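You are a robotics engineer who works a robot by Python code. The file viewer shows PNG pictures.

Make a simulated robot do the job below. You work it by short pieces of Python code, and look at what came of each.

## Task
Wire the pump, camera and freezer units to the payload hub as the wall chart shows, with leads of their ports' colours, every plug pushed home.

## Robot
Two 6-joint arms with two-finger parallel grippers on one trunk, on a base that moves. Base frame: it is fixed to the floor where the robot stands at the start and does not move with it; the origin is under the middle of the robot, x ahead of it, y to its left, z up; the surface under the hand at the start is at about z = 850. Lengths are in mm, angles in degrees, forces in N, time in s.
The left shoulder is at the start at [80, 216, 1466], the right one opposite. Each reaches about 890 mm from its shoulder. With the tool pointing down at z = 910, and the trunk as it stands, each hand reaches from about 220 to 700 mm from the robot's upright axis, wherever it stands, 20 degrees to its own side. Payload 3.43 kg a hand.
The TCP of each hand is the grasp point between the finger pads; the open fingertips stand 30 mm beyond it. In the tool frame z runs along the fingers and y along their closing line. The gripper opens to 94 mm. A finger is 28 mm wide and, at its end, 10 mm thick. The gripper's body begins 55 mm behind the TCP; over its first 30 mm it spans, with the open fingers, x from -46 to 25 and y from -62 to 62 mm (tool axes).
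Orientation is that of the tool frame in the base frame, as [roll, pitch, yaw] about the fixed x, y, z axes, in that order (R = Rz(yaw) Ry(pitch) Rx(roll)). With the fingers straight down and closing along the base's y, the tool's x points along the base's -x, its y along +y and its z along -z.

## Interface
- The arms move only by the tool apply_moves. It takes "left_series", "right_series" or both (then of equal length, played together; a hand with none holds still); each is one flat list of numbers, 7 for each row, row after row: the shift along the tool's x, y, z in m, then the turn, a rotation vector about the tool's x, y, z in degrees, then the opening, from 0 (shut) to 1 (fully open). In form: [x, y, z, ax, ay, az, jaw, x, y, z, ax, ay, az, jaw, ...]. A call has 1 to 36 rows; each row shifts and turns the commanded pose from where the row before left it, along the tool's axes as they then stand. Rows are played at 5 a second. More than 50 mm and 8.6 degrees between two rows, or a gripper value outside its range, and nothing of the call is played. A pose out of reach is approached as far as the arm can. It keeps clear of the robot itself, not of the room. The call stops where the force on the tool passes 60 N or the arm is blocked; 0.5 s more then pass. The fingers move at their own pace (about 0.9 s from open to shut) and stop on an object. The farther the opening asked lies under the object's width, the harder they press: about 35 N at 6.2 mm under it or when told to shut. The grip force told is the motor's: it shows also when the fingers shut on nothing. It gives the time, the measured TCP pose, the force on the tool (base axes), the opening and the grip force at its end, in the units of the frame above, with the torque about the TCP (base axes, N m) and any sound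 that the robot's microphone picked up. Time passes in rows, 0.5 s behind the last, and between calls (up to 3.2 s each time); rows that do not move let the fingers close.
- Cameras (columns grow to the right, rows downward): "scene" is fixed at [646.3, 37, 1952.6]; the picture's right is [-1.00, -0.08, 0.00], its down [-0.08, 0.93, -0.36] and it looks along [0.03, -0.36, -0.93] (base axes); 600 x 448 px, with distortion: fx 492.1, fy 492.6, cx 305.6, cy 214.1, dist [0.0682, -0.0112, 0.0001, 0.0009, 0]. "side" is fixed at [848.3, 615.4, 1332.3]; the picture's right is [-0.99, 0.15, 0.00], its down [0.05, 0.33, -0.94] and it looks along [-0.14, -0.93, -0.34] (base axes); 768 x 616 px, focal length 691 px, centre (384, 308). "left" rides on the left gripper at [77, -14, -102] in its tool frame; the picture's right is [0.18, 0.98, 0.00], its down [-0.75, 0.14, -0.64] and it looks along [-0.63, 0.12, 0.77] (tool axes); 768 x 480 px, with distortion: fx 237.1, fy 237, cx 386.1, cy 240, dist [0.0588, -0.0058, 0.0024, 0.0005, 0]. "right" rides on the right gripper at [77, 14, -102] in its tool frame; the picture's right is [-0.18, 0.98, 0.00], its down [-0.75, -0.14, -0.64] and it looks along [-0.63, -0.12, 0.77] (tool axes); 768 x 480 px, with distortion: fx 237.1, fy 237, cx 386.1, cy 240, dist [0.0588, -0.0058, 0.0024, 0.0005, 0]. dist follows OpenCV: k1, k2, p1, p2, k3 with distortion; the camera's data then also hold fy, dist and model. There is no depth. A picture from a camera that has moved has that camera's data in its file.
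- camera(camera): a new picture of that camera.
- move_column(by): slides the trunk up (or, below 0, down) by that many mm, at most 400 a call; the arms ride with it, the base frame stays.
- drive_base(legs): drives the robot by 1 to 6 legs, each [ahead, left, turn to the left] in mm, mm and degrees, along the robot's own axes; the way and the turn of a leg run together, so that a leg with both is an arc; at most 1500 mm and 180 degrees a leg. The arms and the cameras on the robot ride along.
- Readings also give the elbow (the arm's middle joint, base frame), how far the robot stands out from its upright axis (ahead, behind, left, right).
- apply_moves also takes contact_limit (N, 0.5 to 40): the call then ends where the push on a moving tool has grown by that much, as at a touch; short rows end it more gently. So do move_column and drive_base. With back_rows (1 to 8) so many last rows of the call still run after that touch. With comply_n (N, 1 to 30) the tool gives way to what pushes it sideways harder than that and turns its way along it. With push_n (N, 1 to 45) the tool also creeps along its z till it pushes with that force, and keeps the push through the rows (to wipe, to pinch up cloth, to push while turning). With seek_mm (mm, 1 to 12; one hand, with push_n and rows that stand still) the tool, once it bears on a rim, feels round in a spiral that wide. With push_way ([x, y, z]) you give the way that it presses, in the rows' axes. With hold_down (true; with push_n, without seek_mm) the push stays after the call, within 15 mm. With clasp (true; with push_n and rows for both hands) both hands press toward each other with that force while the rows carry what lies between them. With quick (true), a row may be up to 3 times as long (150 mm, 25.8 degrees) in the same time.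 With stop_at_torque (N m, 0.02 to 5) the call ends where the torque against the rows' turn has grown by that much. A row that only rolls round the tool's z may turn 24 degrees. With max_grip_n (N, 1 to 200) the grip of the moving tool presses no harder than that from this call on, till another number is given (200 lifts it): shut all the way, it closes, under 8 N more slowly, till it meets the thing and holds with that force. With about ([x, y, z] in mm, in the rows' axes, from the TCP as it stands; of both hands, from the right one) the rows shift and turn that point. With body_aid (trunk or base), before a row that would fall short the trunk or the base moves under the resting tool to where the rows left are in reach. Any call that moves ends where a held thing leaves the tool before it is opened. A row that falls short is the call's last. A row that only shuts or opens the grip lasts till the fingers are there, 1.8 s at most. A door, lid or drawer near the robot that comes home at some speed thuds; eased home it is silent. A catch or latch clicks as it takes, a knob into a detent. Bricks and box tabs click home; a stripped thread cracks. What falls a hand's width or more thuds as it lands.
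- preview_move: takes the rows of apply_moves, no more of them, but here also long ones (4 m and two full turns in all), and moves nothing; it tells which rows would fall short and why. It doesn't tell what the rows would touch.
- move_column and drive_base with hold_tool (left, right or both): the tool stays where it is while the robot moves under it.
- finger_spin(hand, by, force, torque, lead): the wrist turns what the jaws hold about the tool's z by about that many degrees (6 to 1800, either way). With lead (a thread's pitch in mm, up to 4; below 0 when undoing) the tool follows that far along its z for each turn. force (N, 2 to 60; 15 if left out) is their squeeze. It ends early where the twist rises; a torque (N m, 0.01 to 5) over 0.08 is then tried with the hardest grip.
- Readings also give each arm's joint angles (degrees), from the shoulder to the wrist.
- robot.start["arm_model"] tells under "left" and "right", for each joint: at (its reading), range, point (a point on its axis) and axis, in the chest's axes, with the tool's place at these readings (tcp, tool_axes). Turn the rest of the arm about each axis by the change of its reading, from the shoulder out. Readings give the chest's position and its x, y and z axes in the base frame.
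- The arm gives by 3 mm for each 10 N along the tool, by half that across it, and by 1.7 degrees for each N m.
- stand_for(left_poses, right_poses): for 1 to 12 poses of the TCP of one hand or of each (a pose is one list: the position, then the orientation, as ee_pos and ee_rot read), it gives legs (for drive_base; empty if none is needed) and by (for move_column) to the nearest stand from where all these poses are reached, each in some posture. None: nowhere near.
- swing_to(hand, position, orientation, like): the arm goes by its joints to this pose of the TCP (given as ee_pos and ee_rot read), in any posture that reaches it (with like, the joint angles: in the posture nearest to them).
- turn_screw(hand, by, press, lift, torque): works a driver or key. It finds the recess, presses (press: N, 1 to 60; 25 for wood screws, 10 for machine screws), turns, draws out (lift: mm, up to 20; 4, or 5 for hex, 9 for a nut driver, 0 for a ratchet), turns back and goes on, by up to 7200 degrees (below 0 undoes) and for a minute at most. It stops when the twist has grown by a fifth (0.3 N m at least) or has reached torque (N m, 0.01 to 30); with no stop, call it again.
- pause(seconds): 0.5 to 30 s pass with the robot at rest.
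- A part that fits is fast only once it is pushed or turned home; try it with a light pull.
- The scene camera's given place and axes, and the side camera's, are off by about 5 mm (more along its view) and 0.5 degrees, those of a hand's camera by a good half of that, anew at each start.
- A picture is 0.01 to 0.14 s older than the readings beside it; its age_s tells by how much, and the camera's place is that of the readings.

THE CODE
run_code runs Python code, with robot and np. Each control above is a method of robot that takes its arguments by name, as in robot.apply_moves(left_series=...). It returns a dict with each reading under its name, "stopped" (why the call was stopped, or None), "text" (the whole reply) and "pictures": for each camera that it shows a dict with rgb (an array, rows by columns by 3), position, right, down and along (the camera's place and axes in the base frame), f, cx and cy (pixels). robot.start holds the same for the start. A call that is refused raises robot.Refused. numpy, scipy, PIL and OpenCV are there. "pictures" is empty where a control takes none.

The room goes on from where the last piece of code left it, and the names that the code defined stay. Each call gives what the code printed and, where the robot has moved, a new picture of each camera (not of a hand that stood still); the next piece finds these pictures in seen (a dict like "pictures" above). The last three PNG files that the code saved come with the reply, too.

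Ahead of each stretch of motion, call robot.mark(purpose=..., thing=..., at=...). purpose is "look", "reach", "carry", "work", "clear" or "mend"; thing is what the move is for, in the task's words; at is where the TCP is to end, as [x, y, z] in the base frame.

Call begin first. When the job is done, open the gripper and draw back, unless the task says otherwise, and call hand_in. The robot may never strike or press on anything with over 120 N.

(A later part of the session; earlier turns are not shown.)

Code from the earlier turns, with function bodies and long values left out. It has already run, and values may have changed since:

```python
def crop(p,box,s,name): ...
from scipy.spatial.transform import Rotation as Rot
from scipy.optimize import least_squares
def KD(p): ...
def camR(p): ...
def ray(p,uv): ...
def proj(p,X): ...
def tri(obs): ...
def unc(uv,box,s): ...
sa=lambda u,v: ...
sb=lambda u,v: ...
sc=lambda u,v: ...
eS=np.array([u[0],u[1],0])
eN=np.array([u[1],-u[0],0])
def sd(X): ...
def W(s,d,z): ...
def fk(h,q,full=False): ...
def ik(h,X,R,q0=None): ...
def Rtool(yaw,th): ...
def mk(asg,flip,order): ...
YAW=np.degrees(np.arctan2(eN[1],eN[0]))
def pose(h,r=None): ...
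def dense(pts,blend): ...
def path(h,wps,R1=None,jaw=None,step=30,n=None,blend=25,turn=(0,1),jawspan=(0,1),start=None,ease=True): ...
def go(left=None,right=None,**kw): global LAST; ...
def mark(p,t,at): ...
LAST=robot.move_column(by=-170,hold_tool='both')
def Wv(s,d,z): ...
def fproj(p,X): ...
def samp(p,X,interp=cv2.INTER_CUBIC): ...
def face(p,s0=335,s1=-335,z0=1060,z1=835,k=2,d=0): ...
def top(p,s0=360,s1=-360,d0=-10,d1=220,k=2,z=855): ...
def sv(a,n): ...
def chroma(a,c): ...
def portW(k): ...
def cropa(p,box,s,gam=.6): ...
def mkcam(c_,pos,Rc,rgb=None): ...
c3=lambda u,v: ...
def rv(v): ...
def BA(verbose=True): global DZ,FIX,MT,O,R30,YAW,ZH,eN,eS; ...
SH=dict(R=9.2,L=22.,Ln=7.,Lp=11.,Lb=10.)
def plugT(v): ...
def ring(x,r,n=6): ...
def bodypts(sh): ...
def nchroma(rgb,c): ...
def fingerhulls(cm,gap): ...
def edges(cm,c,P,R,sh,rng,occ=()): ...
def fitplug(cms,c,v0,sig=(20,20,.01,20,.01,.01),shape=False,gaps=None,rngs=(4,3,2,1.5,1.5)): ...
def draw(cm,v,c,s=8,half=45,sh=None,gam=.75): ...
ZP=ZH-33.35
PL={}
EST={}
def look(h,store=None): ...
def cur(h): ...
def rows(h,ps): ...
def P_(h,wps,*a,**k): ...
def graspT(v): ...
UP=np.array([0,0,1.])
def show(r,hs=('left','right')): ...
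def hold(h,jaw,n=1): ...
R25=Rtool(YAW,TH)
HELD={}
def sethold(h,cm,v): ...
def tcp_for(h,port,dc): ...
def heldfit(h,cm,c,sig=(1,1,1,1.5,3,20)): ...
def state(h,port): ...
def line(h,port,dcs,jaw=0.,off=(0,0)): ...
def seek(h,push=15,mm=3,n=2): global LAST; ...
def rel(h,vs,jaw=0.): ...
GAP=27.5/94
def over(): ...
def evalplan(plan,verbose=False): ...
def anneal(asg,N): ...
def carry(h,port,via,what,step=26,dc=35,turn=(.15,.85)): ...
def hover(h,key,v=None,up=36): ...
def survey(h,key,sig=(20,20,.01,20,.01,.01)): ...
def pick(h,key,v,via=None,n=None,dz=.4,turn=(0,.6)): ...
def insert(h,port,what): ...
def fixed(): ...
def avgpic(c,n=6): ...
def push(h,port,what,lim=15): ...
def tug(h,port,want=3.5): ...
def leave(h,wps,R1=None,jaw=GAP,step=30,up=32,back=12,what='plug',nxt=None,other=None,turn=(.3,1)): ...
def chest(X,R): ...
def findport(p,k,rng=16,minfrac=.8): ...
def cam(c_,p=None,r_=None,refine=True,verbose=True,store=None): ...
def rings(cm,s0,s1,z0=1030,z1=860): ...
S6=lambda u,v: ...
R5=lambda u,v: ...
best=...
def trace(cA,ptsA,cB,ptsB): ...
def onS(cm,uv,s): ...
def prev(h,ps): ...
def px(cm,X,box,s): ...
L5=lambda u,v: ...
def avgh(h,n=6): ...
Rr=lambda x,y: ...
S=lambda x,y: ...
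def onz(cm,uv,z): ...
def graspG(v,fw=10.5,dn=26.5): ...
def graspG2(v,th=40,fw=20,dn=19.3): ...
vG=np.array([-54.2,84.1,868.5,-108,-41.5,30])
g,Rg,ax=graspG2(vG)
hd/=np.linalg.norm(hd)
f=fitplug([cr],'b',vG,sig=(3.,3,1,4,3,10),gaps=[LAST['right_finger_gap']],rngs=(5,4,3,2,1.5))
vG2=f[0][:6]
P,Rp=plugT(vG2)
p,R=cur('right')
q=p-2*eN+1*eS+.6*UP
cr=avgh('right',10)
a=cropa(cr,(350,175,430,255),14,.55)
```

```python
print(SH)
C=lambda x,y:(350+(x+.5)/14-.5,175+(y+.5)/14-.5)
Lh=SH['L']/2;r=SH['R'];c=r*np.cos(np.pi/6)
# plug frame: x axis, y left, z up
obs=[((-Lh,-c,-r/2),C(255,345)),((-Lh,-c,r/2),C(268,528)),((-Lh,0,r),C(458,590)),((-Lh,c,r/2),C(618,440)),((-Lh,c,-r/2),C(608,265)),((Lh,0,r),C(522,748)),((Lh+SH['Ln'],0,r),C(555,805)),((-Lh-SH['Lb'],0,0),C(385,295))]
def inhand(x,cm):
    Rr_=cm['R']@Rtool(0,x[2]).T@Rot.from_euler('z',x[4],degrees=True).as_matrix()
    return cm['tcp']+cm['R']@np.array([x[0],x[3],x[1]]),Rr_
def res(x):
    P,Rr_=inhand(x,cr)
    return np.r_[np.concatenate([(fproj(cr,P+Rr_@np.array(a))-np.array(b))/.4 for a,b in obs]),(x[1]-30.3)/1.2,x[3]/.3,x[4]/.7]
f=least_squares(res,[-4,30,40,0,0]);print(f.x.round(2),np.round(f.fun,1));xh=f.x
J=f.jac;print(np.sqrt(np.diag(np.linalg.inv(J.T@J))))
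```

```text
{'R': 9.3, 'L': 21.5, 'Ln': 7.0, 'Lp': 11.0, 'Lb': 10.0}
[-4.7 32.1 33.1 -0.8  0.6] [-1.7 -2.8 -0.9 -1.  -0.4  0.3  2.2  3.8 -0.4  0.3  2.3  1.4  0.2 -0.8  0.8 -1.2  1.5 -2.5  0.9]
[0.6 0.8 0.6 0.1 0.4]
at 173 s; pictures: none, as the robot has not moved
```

```python
obs0=obs;obs=[obs0[i] for i in (0,1,2,5,6,7)]
f=least_squares(res,[-4,30,40,0,0]);print(f.x.round(2),np.round(f.fun,1));xh=f.x
R25_std=Rtool(YAW,25);print(np.abs(R25-R25_std).max())
THG=35.
R25=Rtool(YAW,THG);HELD['right']=np.array([xh[0],0,xh[1]]);print('in hand (s,n,z)',np.array([eS,eN,UP])@(R25@HELD['right']))
tg=tcp_for('right','cD',42);print(sd(tg))
p,R=cur('right')
ps=P_('right',[W(-45,90,930),W(-25,100,975),W(-4,85,1005),tg],R25,0.,n=20,turn=(.08,.9))
q=LAST['right_joint angles']
for p,R,j in ps:
    q,e=ik('right',*chest(p,R),q);print(sd(p),q.round(0),round(e,1),'cam',sd(p+R@np.array([77,14,-102])).round(0),'tip',sd(p+R@(HELD['right']+R25.T@eN*29)).round(0))
prev('right',ps)
```

```text
[-4.5 31.5 33.7 -0.7  0.3] [-1.5 -2.3 -0.6 -0.1  0.2  1.4  2.2  1.7  0.  -0.7  1.5 -0.   1.  -2.2  0.4]
0.0
in hand (s,n,z) [  0.   21.7 -23.2]
[  -0.    63.7 1010.9]
[-52.   86.5 901.1] [-16.  49.   0.  51.   1. -99. 125.] 0.0 cam [  14.   50. 1005.] tip [-78.  95. 852.]
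[-50.9  87.1 906. ] [ -17.   49.    0.   51.    1. -100.  125.] 0.0 cam [  16.   51. 1010.] tip [-77.  96. 857.]
[-49.5  87.8 911.7] [ -17.   49.    0.   53.   -0. -101.  122.] 0.0 cam [  21.   56. 1015.] tip [-76.  94. 863.]
[-47.8  88.6 918.1] [ -18.   48.    0.   55.   -2. -102.  116.] 0.0 cam [  29.   67. 1019.] tip [-77.  91. 871.]
[-45.7  89.7 925.1] [ -19.   48.    0.   58.   -5. -102.  110.] 0.0 cam [  36.   80. 1024.] tip [-77.  87. 879.]
[-43.2  90.9 932.4] [ -20.   47.    0.   61.   -7. -103.  103.] 0.0 cam [  43.   94. 1028.] tip [-75.  83. 887.]
[-40.3  92.4 940. ] [ -21.   46.    0.   64.   -9. -103.   96.] 0.0 cam [  48.  110. 1031.] tip [-73.  79. 897.]
[-37.   94.  947.8] [ -22.   44.    0.   68.  -11. -103.   89.] 0.0 cam [  52.  126. 1034.] tip [-69.  75. 906.]
[-33.5  95.6 955.7] [ -23.   43.    0.   71.  -13. -103.   81.] 0.0 cam [  54.  143. 1037.] tip [-65.  71. 916.]
[-29.8  96.8 963.7] [ -24.   42.    0.   74.  -15. -103.   73.] 0.0 cam [  54.  158. 1039.] tip [-59.  67. 927.]
[-25.7  97.  971.6] [ -25.   41.    0.   77.  -16. -101.   65.] 0.0 cam [  52.  172. 1041.] tip [-52.  62. 937.]
[-21.4  96.1 979.3] [ -25.   40.    0.   80.  -17. -100.   57.] 0.0 cam [  48.  183. 1043.] tip [-44.  57. 947.]
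[-17.   94.1 986.4] [-26.  39.   0.  82. -17. -99.  49.] 0.0 cam [  43.  192. 1044.] tip [-36.  51. 956.]
[-12.6  91.1 992.7] [-26.  39.   0.  83. -17. -97.  42.] 0.0 cam [  36.  198. 1045.] tip [-27.  45. 965.]
[ -8.6  87.3 998.4] [-26.  38.   0.  84. -16. -95.  35.] 0.0 cam [  29.  201. 1046.] tip [-18.  39. 972.]
[  -5.3   82.9 1003.1] [-26.  38.   0.  85. -15. -93.  28.] 0.0 cam [  21.  201. 1047.] tip [-10.  33. 978.]
[  -2.9   77.8 1006.6] [-25.  38.   0.  85. -14. -91.  21.] 0.0 cam [  12.  199. 1046.] tip [ -3.  27. 983.]
[  -1.6   72.4 1008.5] [-25.  39.   0.  84. -14. -90.  21.] 0.0 cam [  12.  194. 1048.] tip [ -2.  22. 985.]
[  -0.7   67.6 1009.8] [-25.  39.   0.  83. -14. -90.  21.] 0.0 cam [  13.  189. 1049.] tip [ -1.  17. 987.]
[  -0.    63.7 1010.9] [-25.  40.   0.  82. -14. -90.  21.] 0.0 cam [  14.  185. 1050.] tip [  0.  13. 988.]
every row is in reach
at 173 s; pictures: scene, side
```

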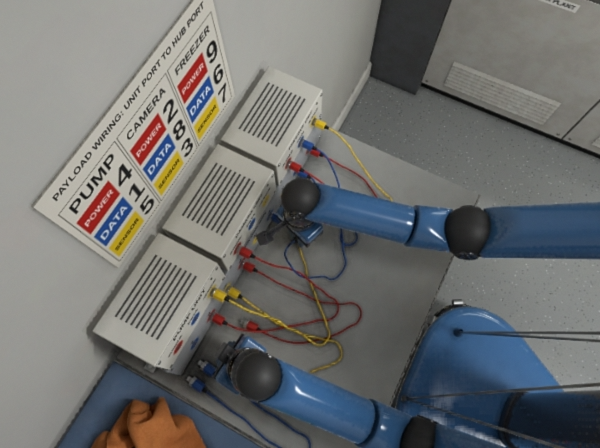

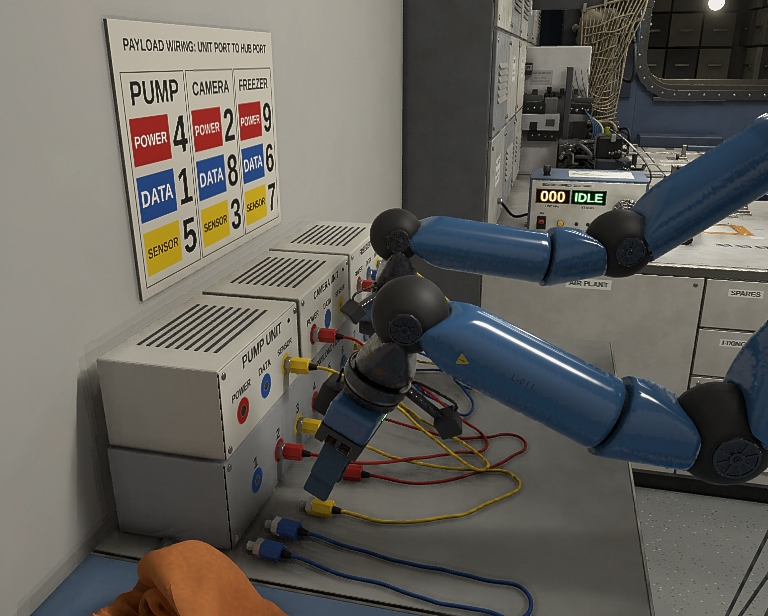

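```python
ps=P_('right',[W(-36,86,925),W(-20,98,975),W(-3,85,1005),tg],R25,0.,n=19,turn=(.17,.92))
t=robot.preview_move(right_series=rows('right',ps))['text'];print(t)
if 'every row' in t:
    mark('carry','blue lead plug to camera data port',tcp_for('right','cD',18.7));go(right=ps)
    cr=avgh('right',10);EST['right']=(LAST['time'],cr['tcp'],cr['R']);cs=avgpic('side',12);cl=avgh('left');csc=avgpic('scene',10)
    e=Rot.from_matrix(cr['R']@R25.T).as_rotvec(degrees=True)
    v0=np.array([*sd(cr['tcp']+cr['R']@HELD['right']),e[2],-e@eS,30]);print(v0)
    sv(np.hstack([draw(cr,v0,'b',half=35,s=10),draw(cs,v0,'b',half=25,s=14)]),'a.png');sv(draw(csc,v0,'b',half=25,s=14),'b.png')
```

```text
every row is in reach
Traceback (most recent call last):
  File "code87", line 4, in <module>
    mark('carry','blue lead plug to camera data port',tcp_for('right','cD',18.7));go(right=ps)
                                                                                  ~~^^^^^^^^^^
  File "code8", line 44, in go
    LAST=robot.apply_moves(**a,**kw);show(LAST,[h for h,x in (('left',left),('right',right)) if x]);return LAST
Refused: row 6 steps farther than a row can; nothing moved
at 173 s; pictures: scene, side
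```

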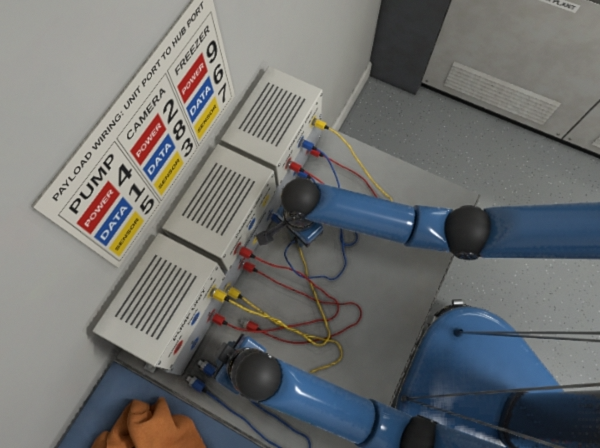

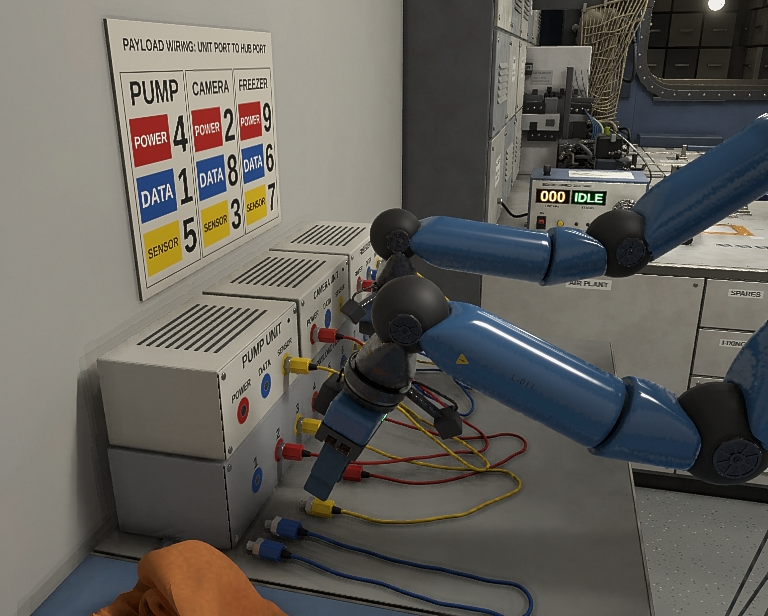

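```python
ps=P_('right',[W(-36,86,925),W(-20,98,975),W(-3,85,1005),tg],R25,0.,n=22,turn=(.17,.94))
mark('carry','blue lead plug to camera data port',tcp_for('right','cD',18.7));go(right=ps)
cr=avgh('right',10);EST['right']=(LAST['time'],cr['tcp'],cr['R']);cs=avgpic('side',12);cl=avgh('left');csc=avgpic('scene',10)
e=Rot.from_matrix(cr['R']@R25.T).as_rotvec(degrees=True)
v0=np.array([*sd(cr['tcp']+cr['R']@HELD['right']),e[2],-e@eS,30]);print(v0)
sv(np.hstack([draw(cr,v0,'b',half=35,s=10),draw(cs,v0,'b',half=25,s=14)]),'a.png');sv(draw(csc,v0,'b',half=25,s=14),'b.png')
```

```text
t 177.5 stopped: None
  right sdz [   1.7   60.8 1010.4] rot(s,n,z) [-9.6 -0.1  0.1] F(s,n,z) [ 0.3  0.9 -1. ] gap 16.1 grip 35.1
right ports h1 h2~ h3~ h4~ h5~ h6~ h7~ h8~ h9~ pD pS~ cP~ cS~ fP~ fD~ fS~ corr sdz [0.25, 2.59, -0.84] rms 0.05
left ports h1~ h3~ h4~ h5 cP~ corr sdz [-0.93, 0.95, -0.52] rms 0.06
[  1.9  41.9 986.2   0.1  -0.5  30. ]
at 178 s; pictures: scene, right, side, a.png, b.png
```

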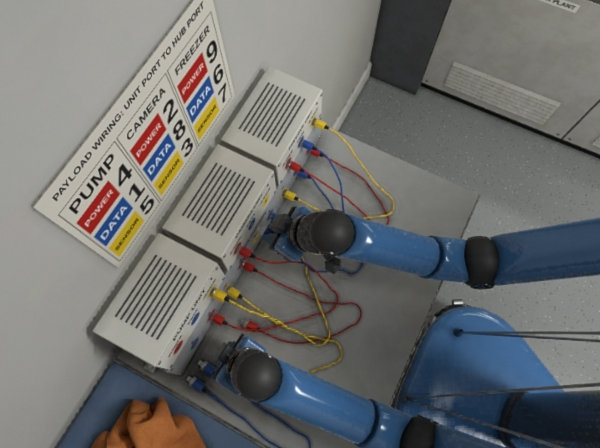

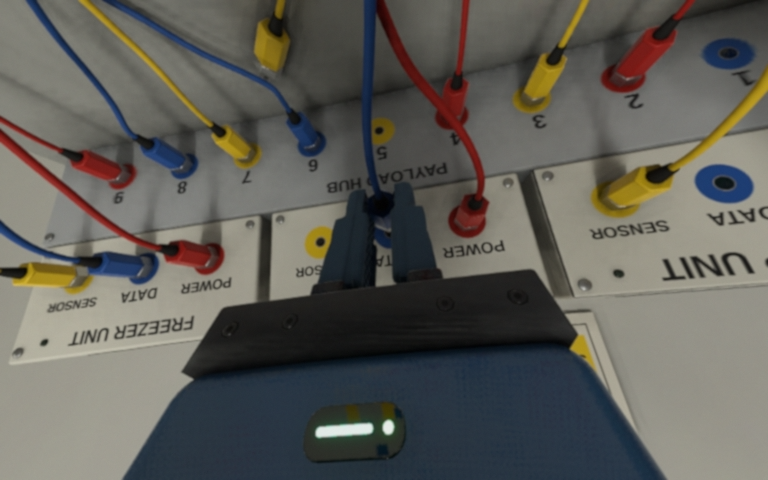

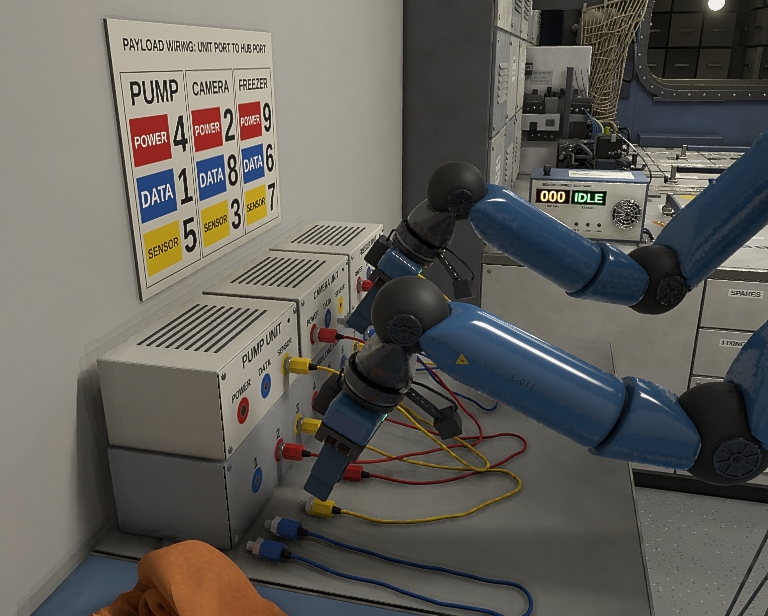

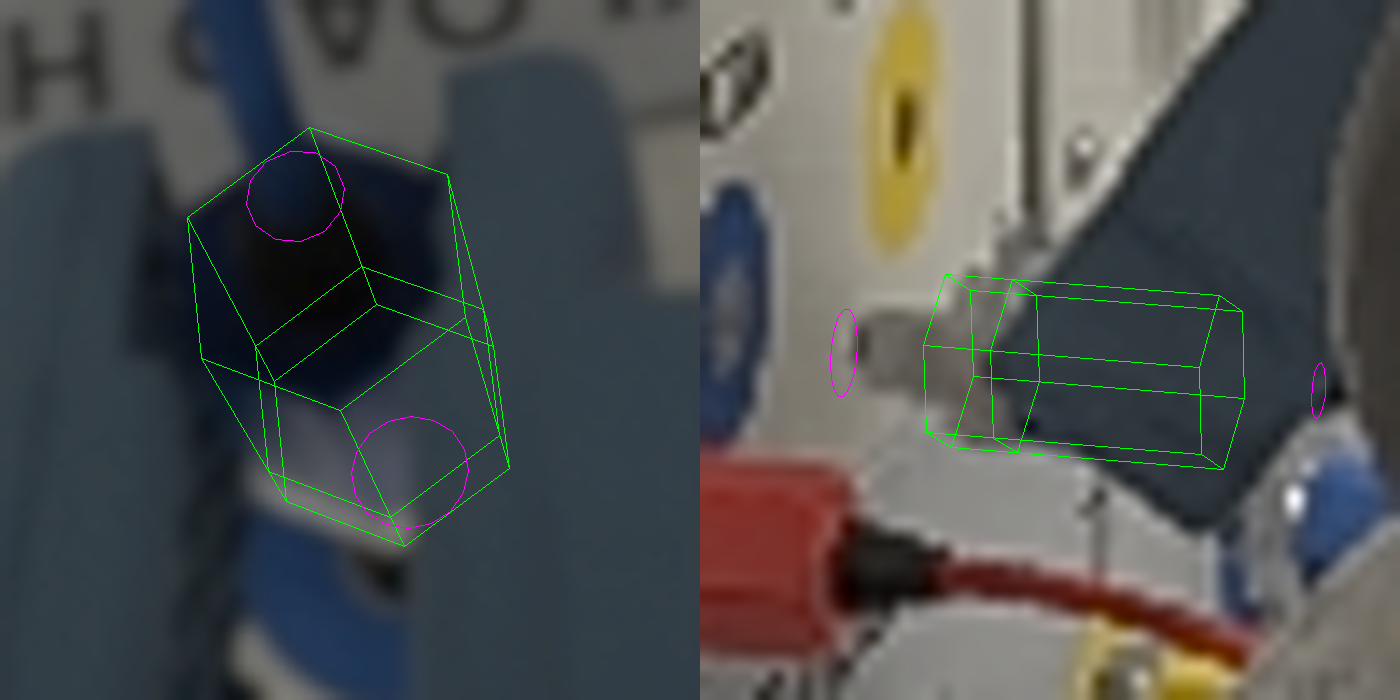

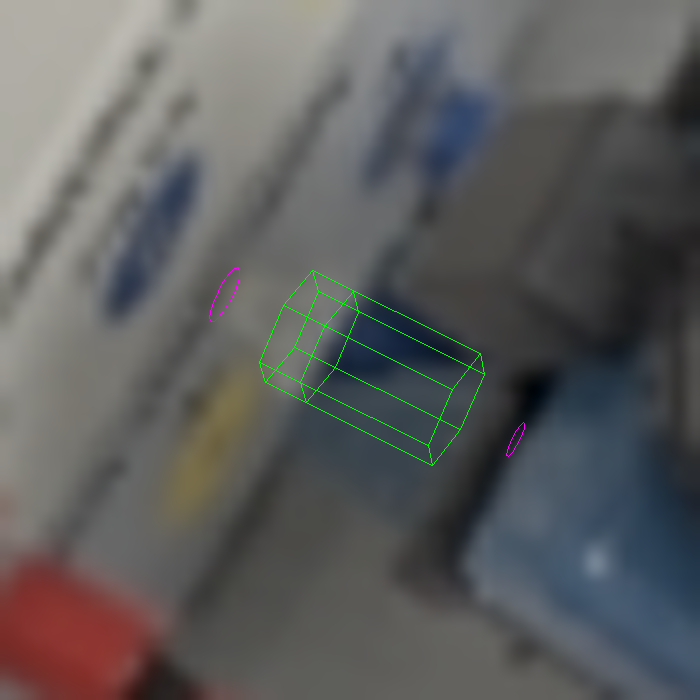

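```python
HELD['right']=R25.T@(19.9*eN-22.5*UP)
cr=look('right')
ok=insert('right','cD','blue lead plug into camera data port');print(ok)
```

```text
right ports h1 h2~ h3~ h4~ h5~ h6~ h7~ h8~ h9~ pD pS~ cP~ cS~ fP~ fD~ fS~ corr sdz [0.26, 2.59, -0.83] rms 0.05
t 180.2 stopped: stopped in row 9 (right hand): the force on the tool changed by as much as was asked; the commanded pose now lies on the row's line, as far along as the tool got
  right sdz [   0.8   37.1 1011.7] rot(s,n,z) [-9.5  0.1  0.2] F(s,n,z) [ 0.4 -4.4  0.2] gap 16.1 grip 35.1
   ['heard: snap', "stopped in row 9 (right hand): the force on the tool changed by as much as was asked; the commanded pose now lies on the row's line, as far along as the tool got"]
right ports h2~ h3~ h4~ h5~ h6~ h7~ h8~ h9~ pS~ cP~ cS fP~ fD~ fS~ corr sdz [-0.41, 0.93, -0.48] rms 0.07
plug centre rel. port (s,d,z) [ 0.5 18.4  0.8]
t 181.1 stopped: None
  right sdz [  -0.2   37.9 1010.9] rot(s,n,z) [-10.5   0.3   0. ] F(s,n,z) [ 2.   5.6 -1.3] gap 16.1 grip 35.2
right ports h2~ h3~ h4~ h5~ h6~ h7~ h8~ h9~ pS~ cP~ cS fP~ fD~ fS~ corr sdz [0.59, 0.54, -0.44] rms 0.06
plug centre rel. port (s,d,z) [ 0.5 18.4  0.4]
pull 5.6 N, moved 0.4 mm HOLDS
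True
at 181 s; pictures: scene, right, side, a.png
```

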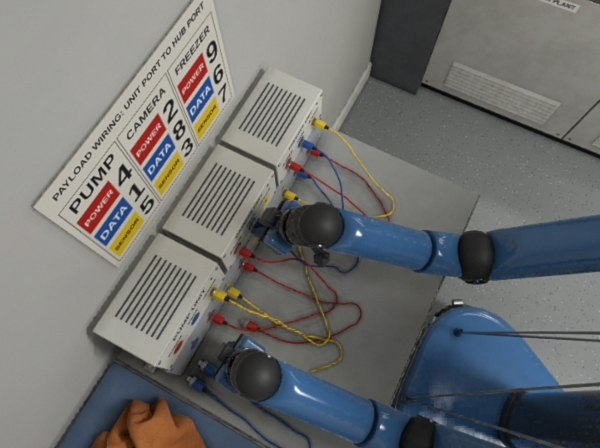

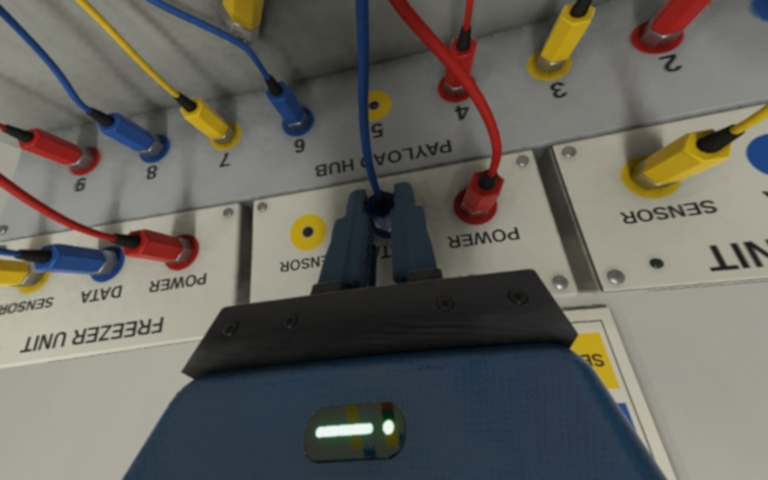

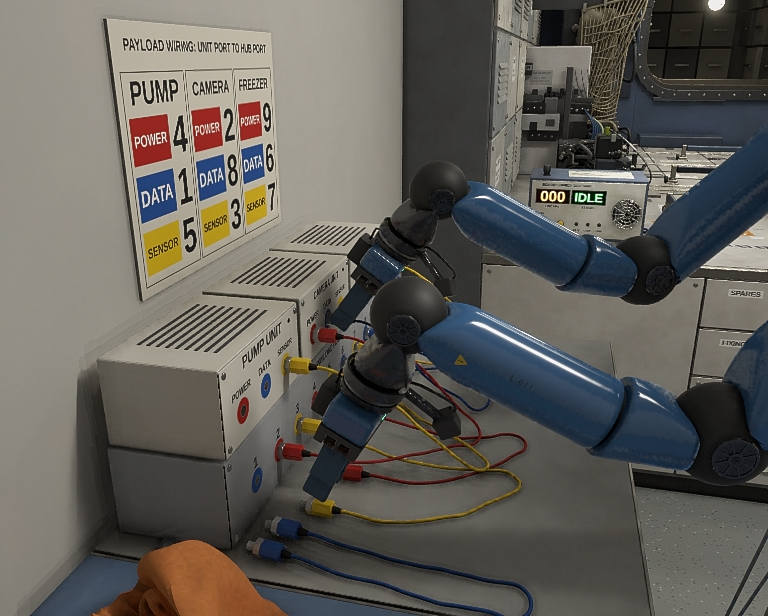

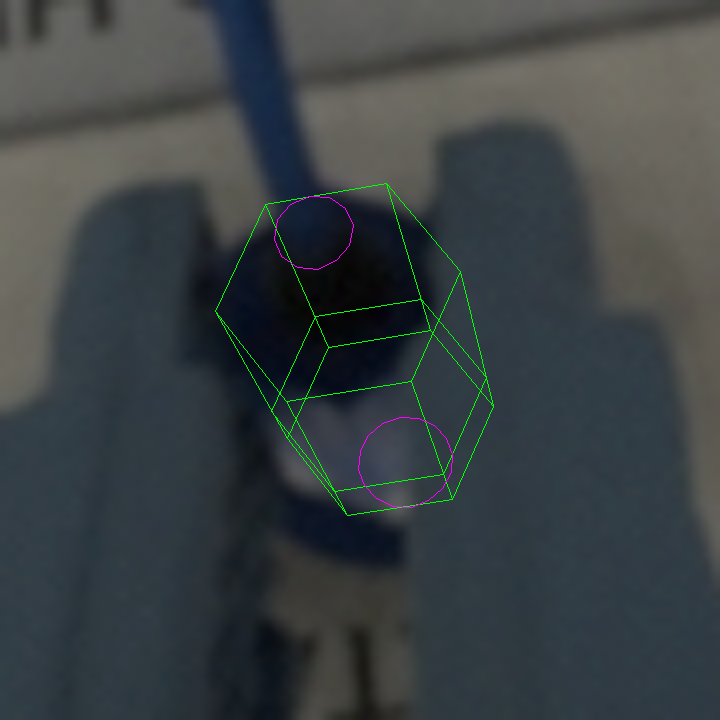

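```python
R25=R25_std.copy()
cr0=cr;cr=avgh('right');EST['right']=(LAST['time'],cr['tcp'],cr['R'])
print(onz(cr0,(271,45),ZP))
q=onz(cr0,(271,45),ZP)
for r0 in (0,30):
    f=fitplug([cr0,cr],'y',[q[0],q[1],ZP,-25,0,r0],sig=(10,10,.7,20,2,20),rngs=(5,4,3,2,1.5));print('F2',f)
    if r0==0 or f[1]<best[1]: best=f
vF2=best[0][:6]
sv(np.hstack([draw(cr0,vF2,'y',half=45,s=8),draw(cr,vF2,'y',half=45,s=8)]),'a.png');sv(over(),'b.png')
print('D strand');TD=trace(cr0,[(287,107),(277,90),(262,80),(235,68),(200,52),(165,32),(130,12)],cr,[(270,80),(257,60),(240,43),(215,31),(185,16),(152,1)])
```

```text
right ports h2~ h3~ h4~ h5~ h6~ h7~ h8~ h9~ pS~ cP~ cS fP~ fD~ fS~ corr sdz [0.57, 0.55, -0.44] rms 0.06
[-64.   62.5 856.3]
F2 (array([-63.4,  63. , 857.9, -43.5,   4.1,   1.3,   9.3,  21.5]), 0.580819301813778, 148)
F2 (array([-62.4,  64.2, 860. , -41.3,   4.8,  59.6,   9.3,  21.5]), 0.622904369822175, 143)
D strand
[-41.3  82.1 934.1] miss 0.0 at 43
[-195.  -149.5  633.4] miss 0.0 at 13
[-78.3  51.8 871.5] miss 0.0 at 89
[-91.9  61.6 868.8] miss 0.0 at 139
[-111.    70.   860.7] miss 0.1 at 194
[  46.3  203.2 1094.4] miss 6.4 at 0
[  42.4  197.1 1086.9] miss 6.3 at 0
at 181 s; pictures: a.png, b.png
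```

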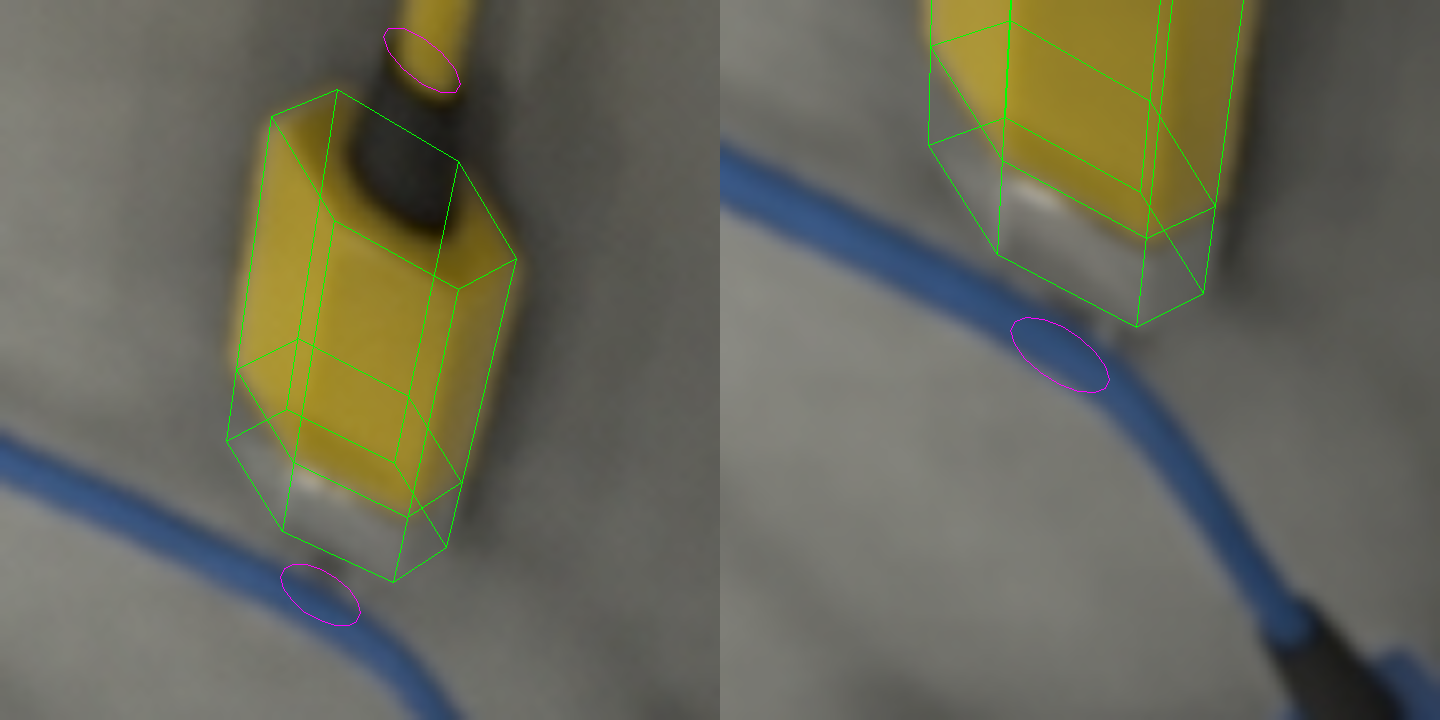

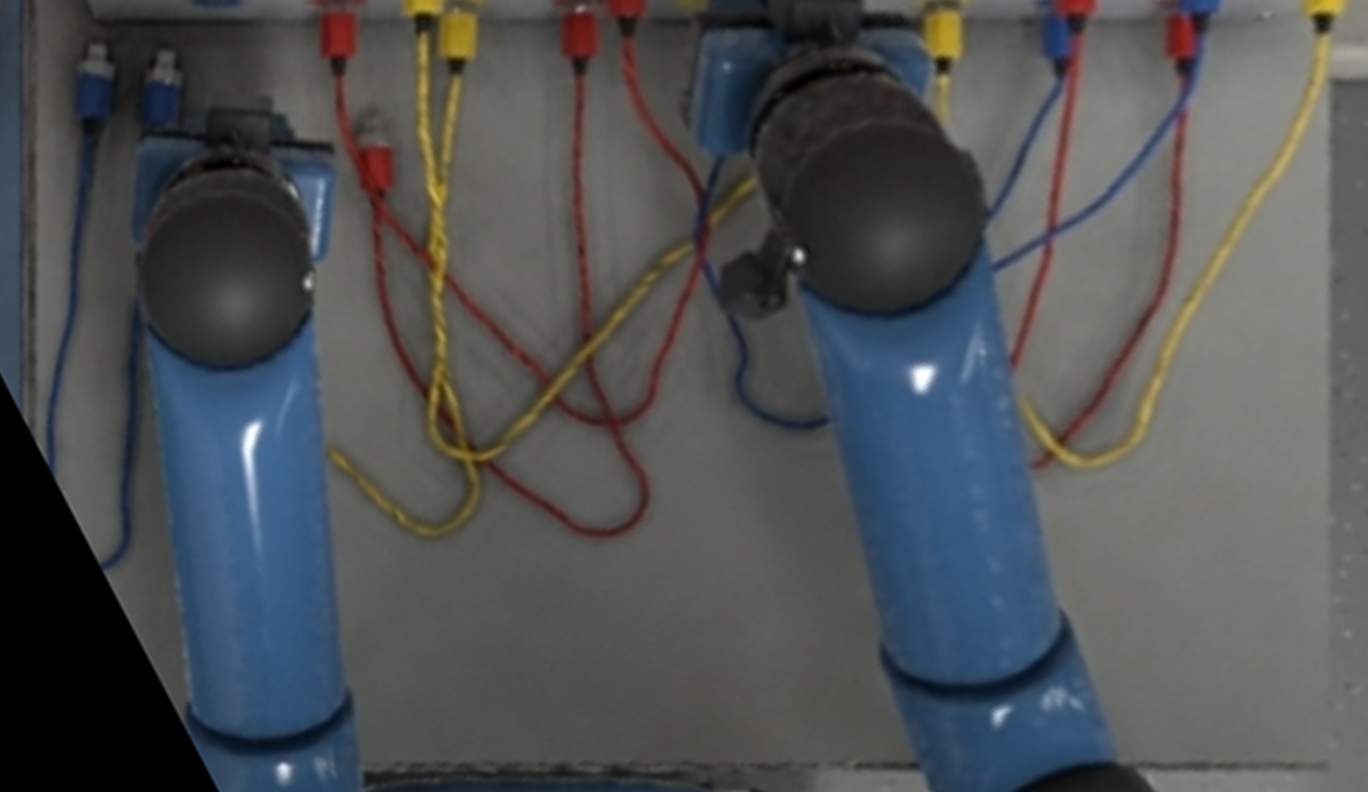

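```python
for uv,z in [((287,107),889),((277,90),887),((262,80),884),((235,68),880),((200,52),877),((165,32),875)]: print(onz(cr0,uv,z),onz(cr0,uv,z-6))
# simple hand model: boxes in tool frame
def handpts(gap=27.5,st=4):
    B=[((-24,25),(-47,47),(-100,-55)),((-46,-22),(-18,18),(-118,-72)),((-14,14),(gap/2,gap/2+15),(-55,18)),((-14,14),(-gap/2-15,-gap/2),(-55,18)),((-14,14),(gap/2,gap/2+10),(18,31)),((-14,14),(-gap/2-10,-gap/2),(18,31)),((-34,34),(-34,34),(-150,-100))]
    return B
def boxdist(X,B):
    return np.array([np.linalg.norm(np.maximum(0,np.maximum(np.array([b[0][0],b[1][0],b[2][0]])-X,X-np.array([b[0][1],b[1][1],b[2][1]]))),axis=1) for b in B])
def clear(p,R,ports,gap=27.5):
    out={}
    for k in ports:
        ds=np.arange(2,42,2.);rad=np.where(ds<31,9.3,4.);X=(portW(k)-ds[:,None]*eN-p)@R
        D=boxdist(X,handpts(gap))-rad;out[k]=(round(D.min(),1),int(D.min(1).argmin()))
    return out
for yw in (-44,-38,-30):
    g,Rg,ax=graspT([-63.5,62,ZP,yw,0,0])
    print(yw,clear(g,Rg,['cD','h6','h7']),[clear(g-12*ax+u*UP,Rg,['cD'])['cD'] for u in (0,20,40,60,80)])
HELD['right']=R25_std.T@(10.5*eN-26.5*UP)
for ro in (25,30,35,40,45):
    Rr_=Rot.from_rotvec(np.radians(ro)*eN).as_matrix()@R25_std
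    p=portW('h5')-18.7*eN-Rr_@HELD['right'];q,e=ik('right',*chest(p,Rr_),LAST['right_joint angles'])
    print(ro,sd(p),clear(p,Rr_,['cD','h6','h4','cP']),q.round(0),round(e,1))
```

```text
[-64.8  41.7 889. ] [-67.9  36.3 883. ]
[-64.6  54.7 887. ] [-67.7  49.8 881. ]
[-71.5  61.3 884. ] [-74.7  56.8 878. ]
[-85.   69.3 880. ] [-88.7  65.1 874. ]
[-99.7  80.  877. ] [-103.8   76.3  871. ]
[-110.2   91.6  875. ] [-114.7   88.4  869. ]
-44 {'cD': (np.float64(10.9), 0), 'h6': (np.float64(9.5), 2), 'h7': (np.float64(50.8), 3)} [(np.float64(16.4), 0), (np.float64(11.4), 0), (np.float64(10.0), 0), (np.float64(13.8), 0), (np.float64(28.2), 2)]
-38 {'cD': (np.float64(15.3), 0), 'h6': (np.float64(10.8), 2), 'h7': (np.float64(48.2), 3)} [(np.float64(22.6), 0), (np.float64(16.7), 0), (np.float64(13.0), 0), (np.float64(17.6), 0), (np.float64(30.8), 2)]
-30 {'cD': (np.float64(22.3), 0), 'h6': (np.float64(12.7), 2), 'h7': (np.float64(45.0), 3)} [(np.float64(30.7), 0), (np.float64(24.0), 0), (np.float64(18.5), 0), (np.float64(22.2), 0), (np.float64(33.6), 2)]
25 [-11.2  29.2 913.7] {'cD': (np.float64(-7.7), 0), 'h6': (np.float64(20.9), 3), 'h4': (np.float64(31.1), 4), 'cP': (np.float64(43.9), 0)} [-14.  40.   0.  64.  16. -73.  19.] 0.0
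30 [-13.3  29.2 912.6] {'cD': (np.float64(-6.6), 0), 'h6': (np.float64(18.2), 3), 'h4': (np.float64(31.7), 4), 'cP': (np.float64(51.9), 0)} [-12.  39.   0.  64.  22. -71.  18.] 0.0
35 [-15.2  29.2 911.4] {'cD': (np.float64(1.7), 0), 'h6': (np.float64(15.2), 3), 'h4': (np.float64(32.6), 4), 'cP': (np.float64(59.9), 0)} [-11.  38.   0.  63.  27. -69.  17.] 0.0
40 [-17.   29.2 910. ] {'cD': (np.float64(9.9), 0), 'h6': (np.float64(11.7), 3), 'h4': (np.float64(33.7), 4), 'cP': (np.float64(67.6), 0)} [ -9.  38.   0.  63.  33. -68.  15.] 0.0
45 [-18.7  29.2 908.4] {'cD': (np.float64(18.1), 0), 'h6': (np.float64(7.9), 3), 'h4': (np.float64(35.1), 4), 'cP': (np.float64(73.7), 2)} [ -8.  37.   0.  61.  39. -66.  13.] 0.0
at 181 s; pictures: none, as the robot has not moved
```

```python
for uv in [(183,372),(577,336),(222,308),(533,270)]:
    o,v_=ray(cr,uv);o=cr['R'].T@(o-cr['tcp']);v_=cr['R'].T@v_;print((o+v_*(25-o[0])/v_[0]).round(1))
PL['F2']=np.array([-63.5,62,ZP,-43,0,0])
g,Rg,ax=graspT(PL['F2']);hp=g+28*UP-15*ax
Rh=Rot.from_rotvec(np.radians(10)*ax).as_matrix()@Rtool(YAW-38,25)
leave('right',[W(-55,80,1035),W(-66,88,975),W(-58,84,935),hp],Rh,what='blue lead plug in camera data port',nxt='yellow lead plug for hub 5',step=26,turn=(.25,1))
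cm,v=survey('right','F2')
```

```text
[ 25.  -43.6 -72.9]
[ 25.   44.8 -73.2]
[ 25.  -44.  -55.3]
[ 25.   44.9 -55.5]
t 181.9 stopped: None
  right sdz [  -0.3   39.4 1010.5] rot(s,n,z) [-10.1   0.1  -0. ] F(s,n,z) [-0.2 -0.4 -0.8] gap 27.0 grip 0.1
t 184.6 stopped: None
  right sdz [-46.1  78.4 909.7] rot(s,n,z) [ -4.2   9.2 -38. ] F(s,n,z) [ 0.7  0.6 -0.3] gap 27.0 grip 0.0
right ports h4~ h7~ cD~ corr sdz [1.23, 0.9, 0.79] rms 0.06
F2 was [-63.5  62.  856.3 -43. ] now [-64.   62.3 856.3 -44.7] 0.33 53
at 185 s; pictures: scene, right, side, a.png, b.png
```

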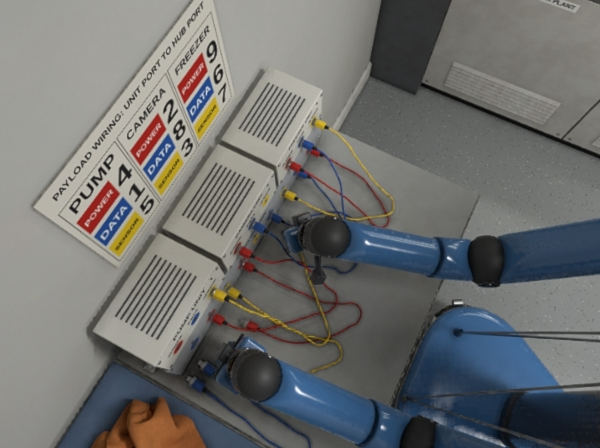

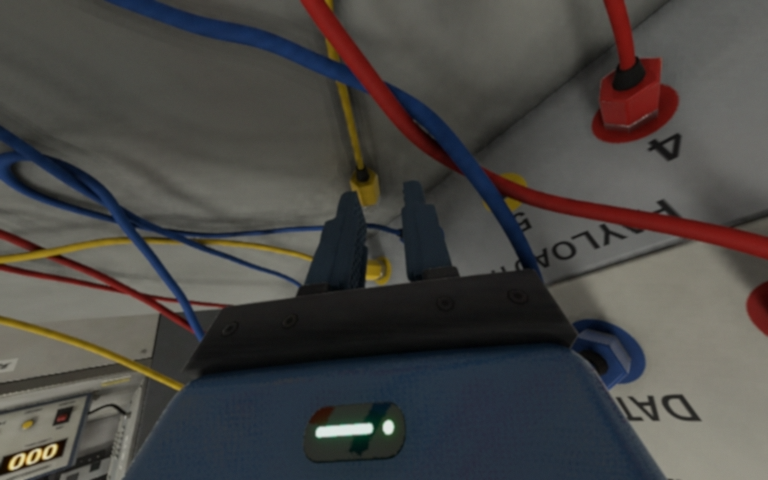

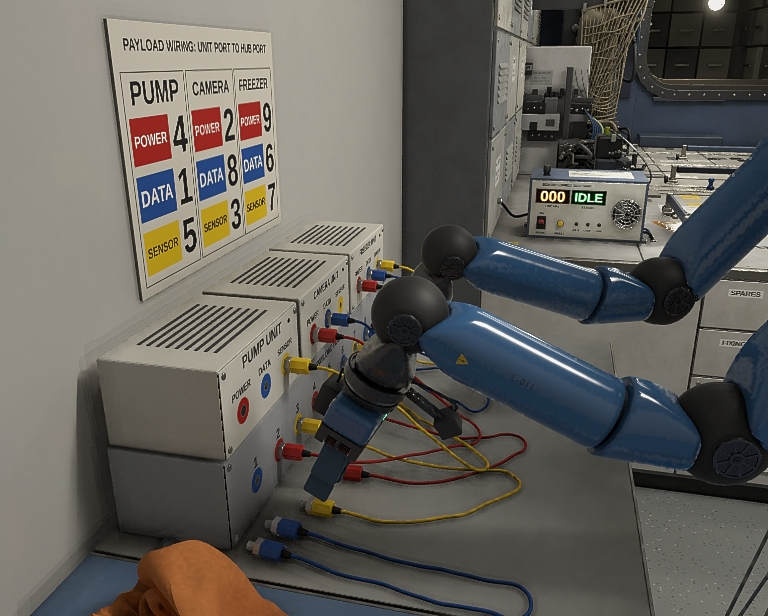

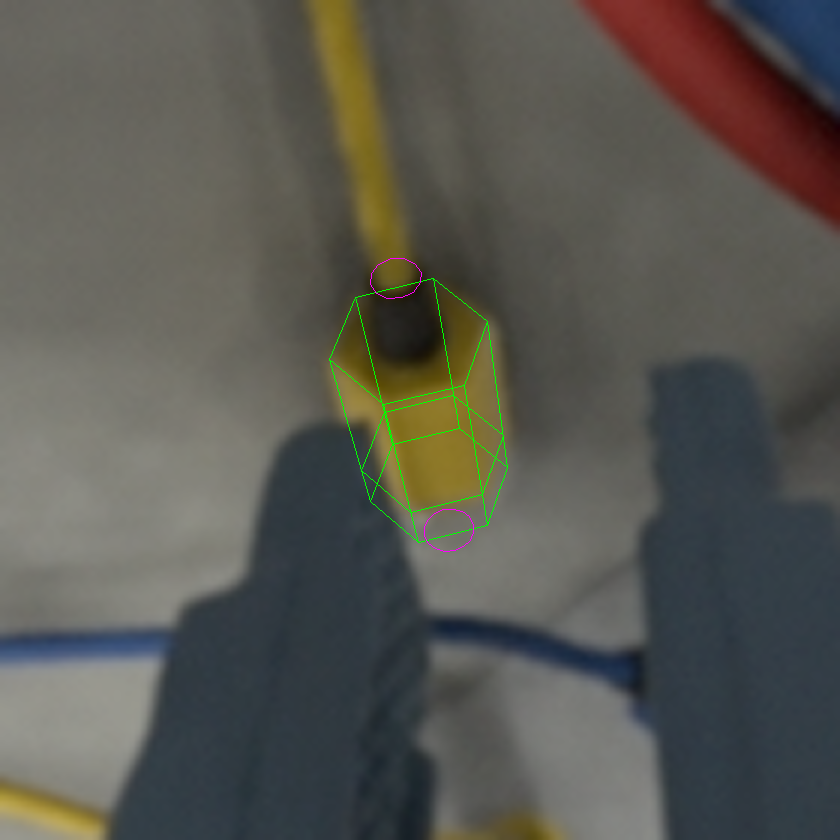

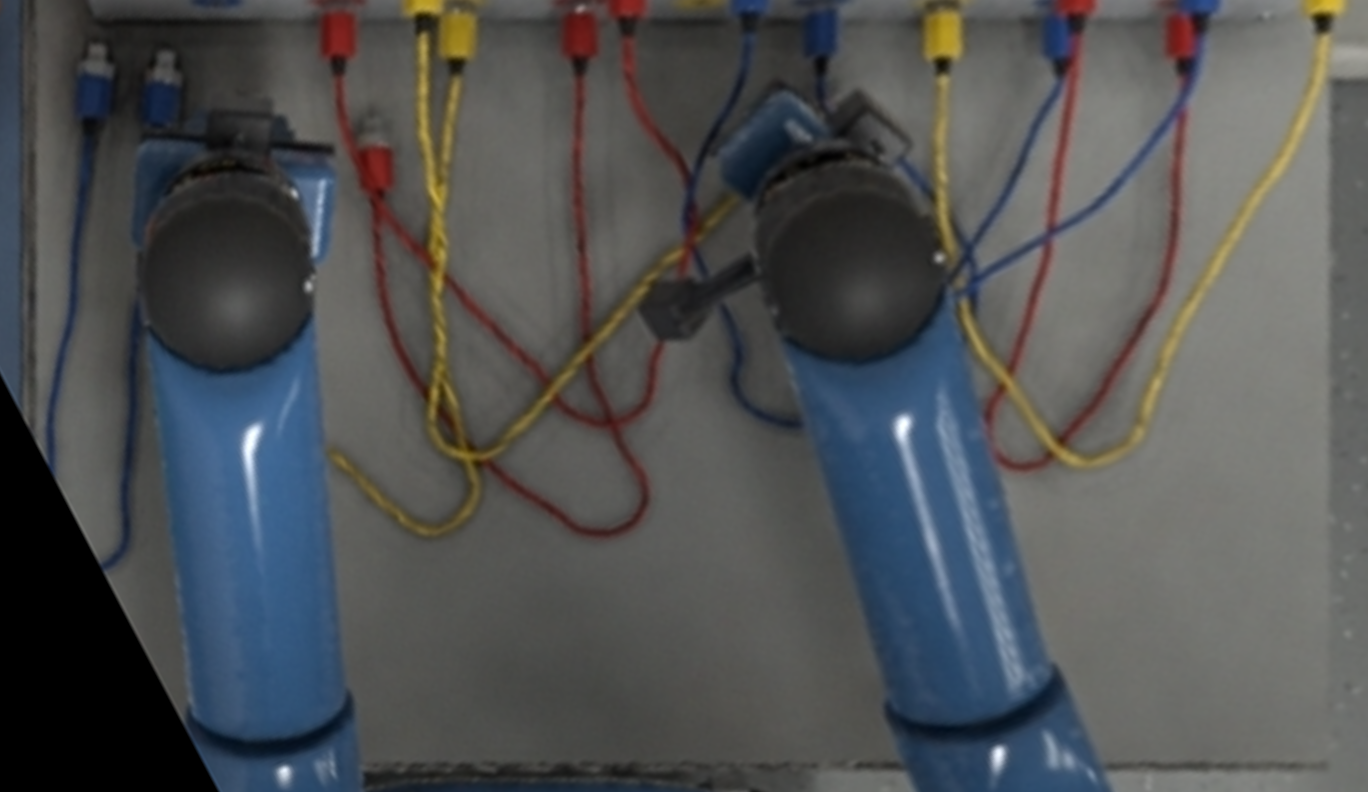

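```python
v[3]=-44;g,Rg,ax=graspT(v)
cm=pick('right','F2',v,via=[g+13*UP-9*ax],n=5,turn=(0,.7),dz=.6)
p,R=cur('right');ve=np.array([*sd(p+R@HELD['right']),-44,0,0])
sv(draw(cm,ve,'y',half=45,s=8),'a.png')
```

```text
t 186.6 stopped: None
  right sdz [-57.5  68.8 885.1] rot(s,n,z) [ -0.2   0.2 -44. ] F(s,n,z) [-1.1  0.2  1.7] gap 18.0 grip 34.9
right ports h5~ corr sdz [1.59, 0.28, -1.37] rms 0.07
lateral offset before closing -1.3
in hand (s,n,z) [  0.   10.5 -27.4]
at 187 s; pictures: scene, right, side, a.png
```

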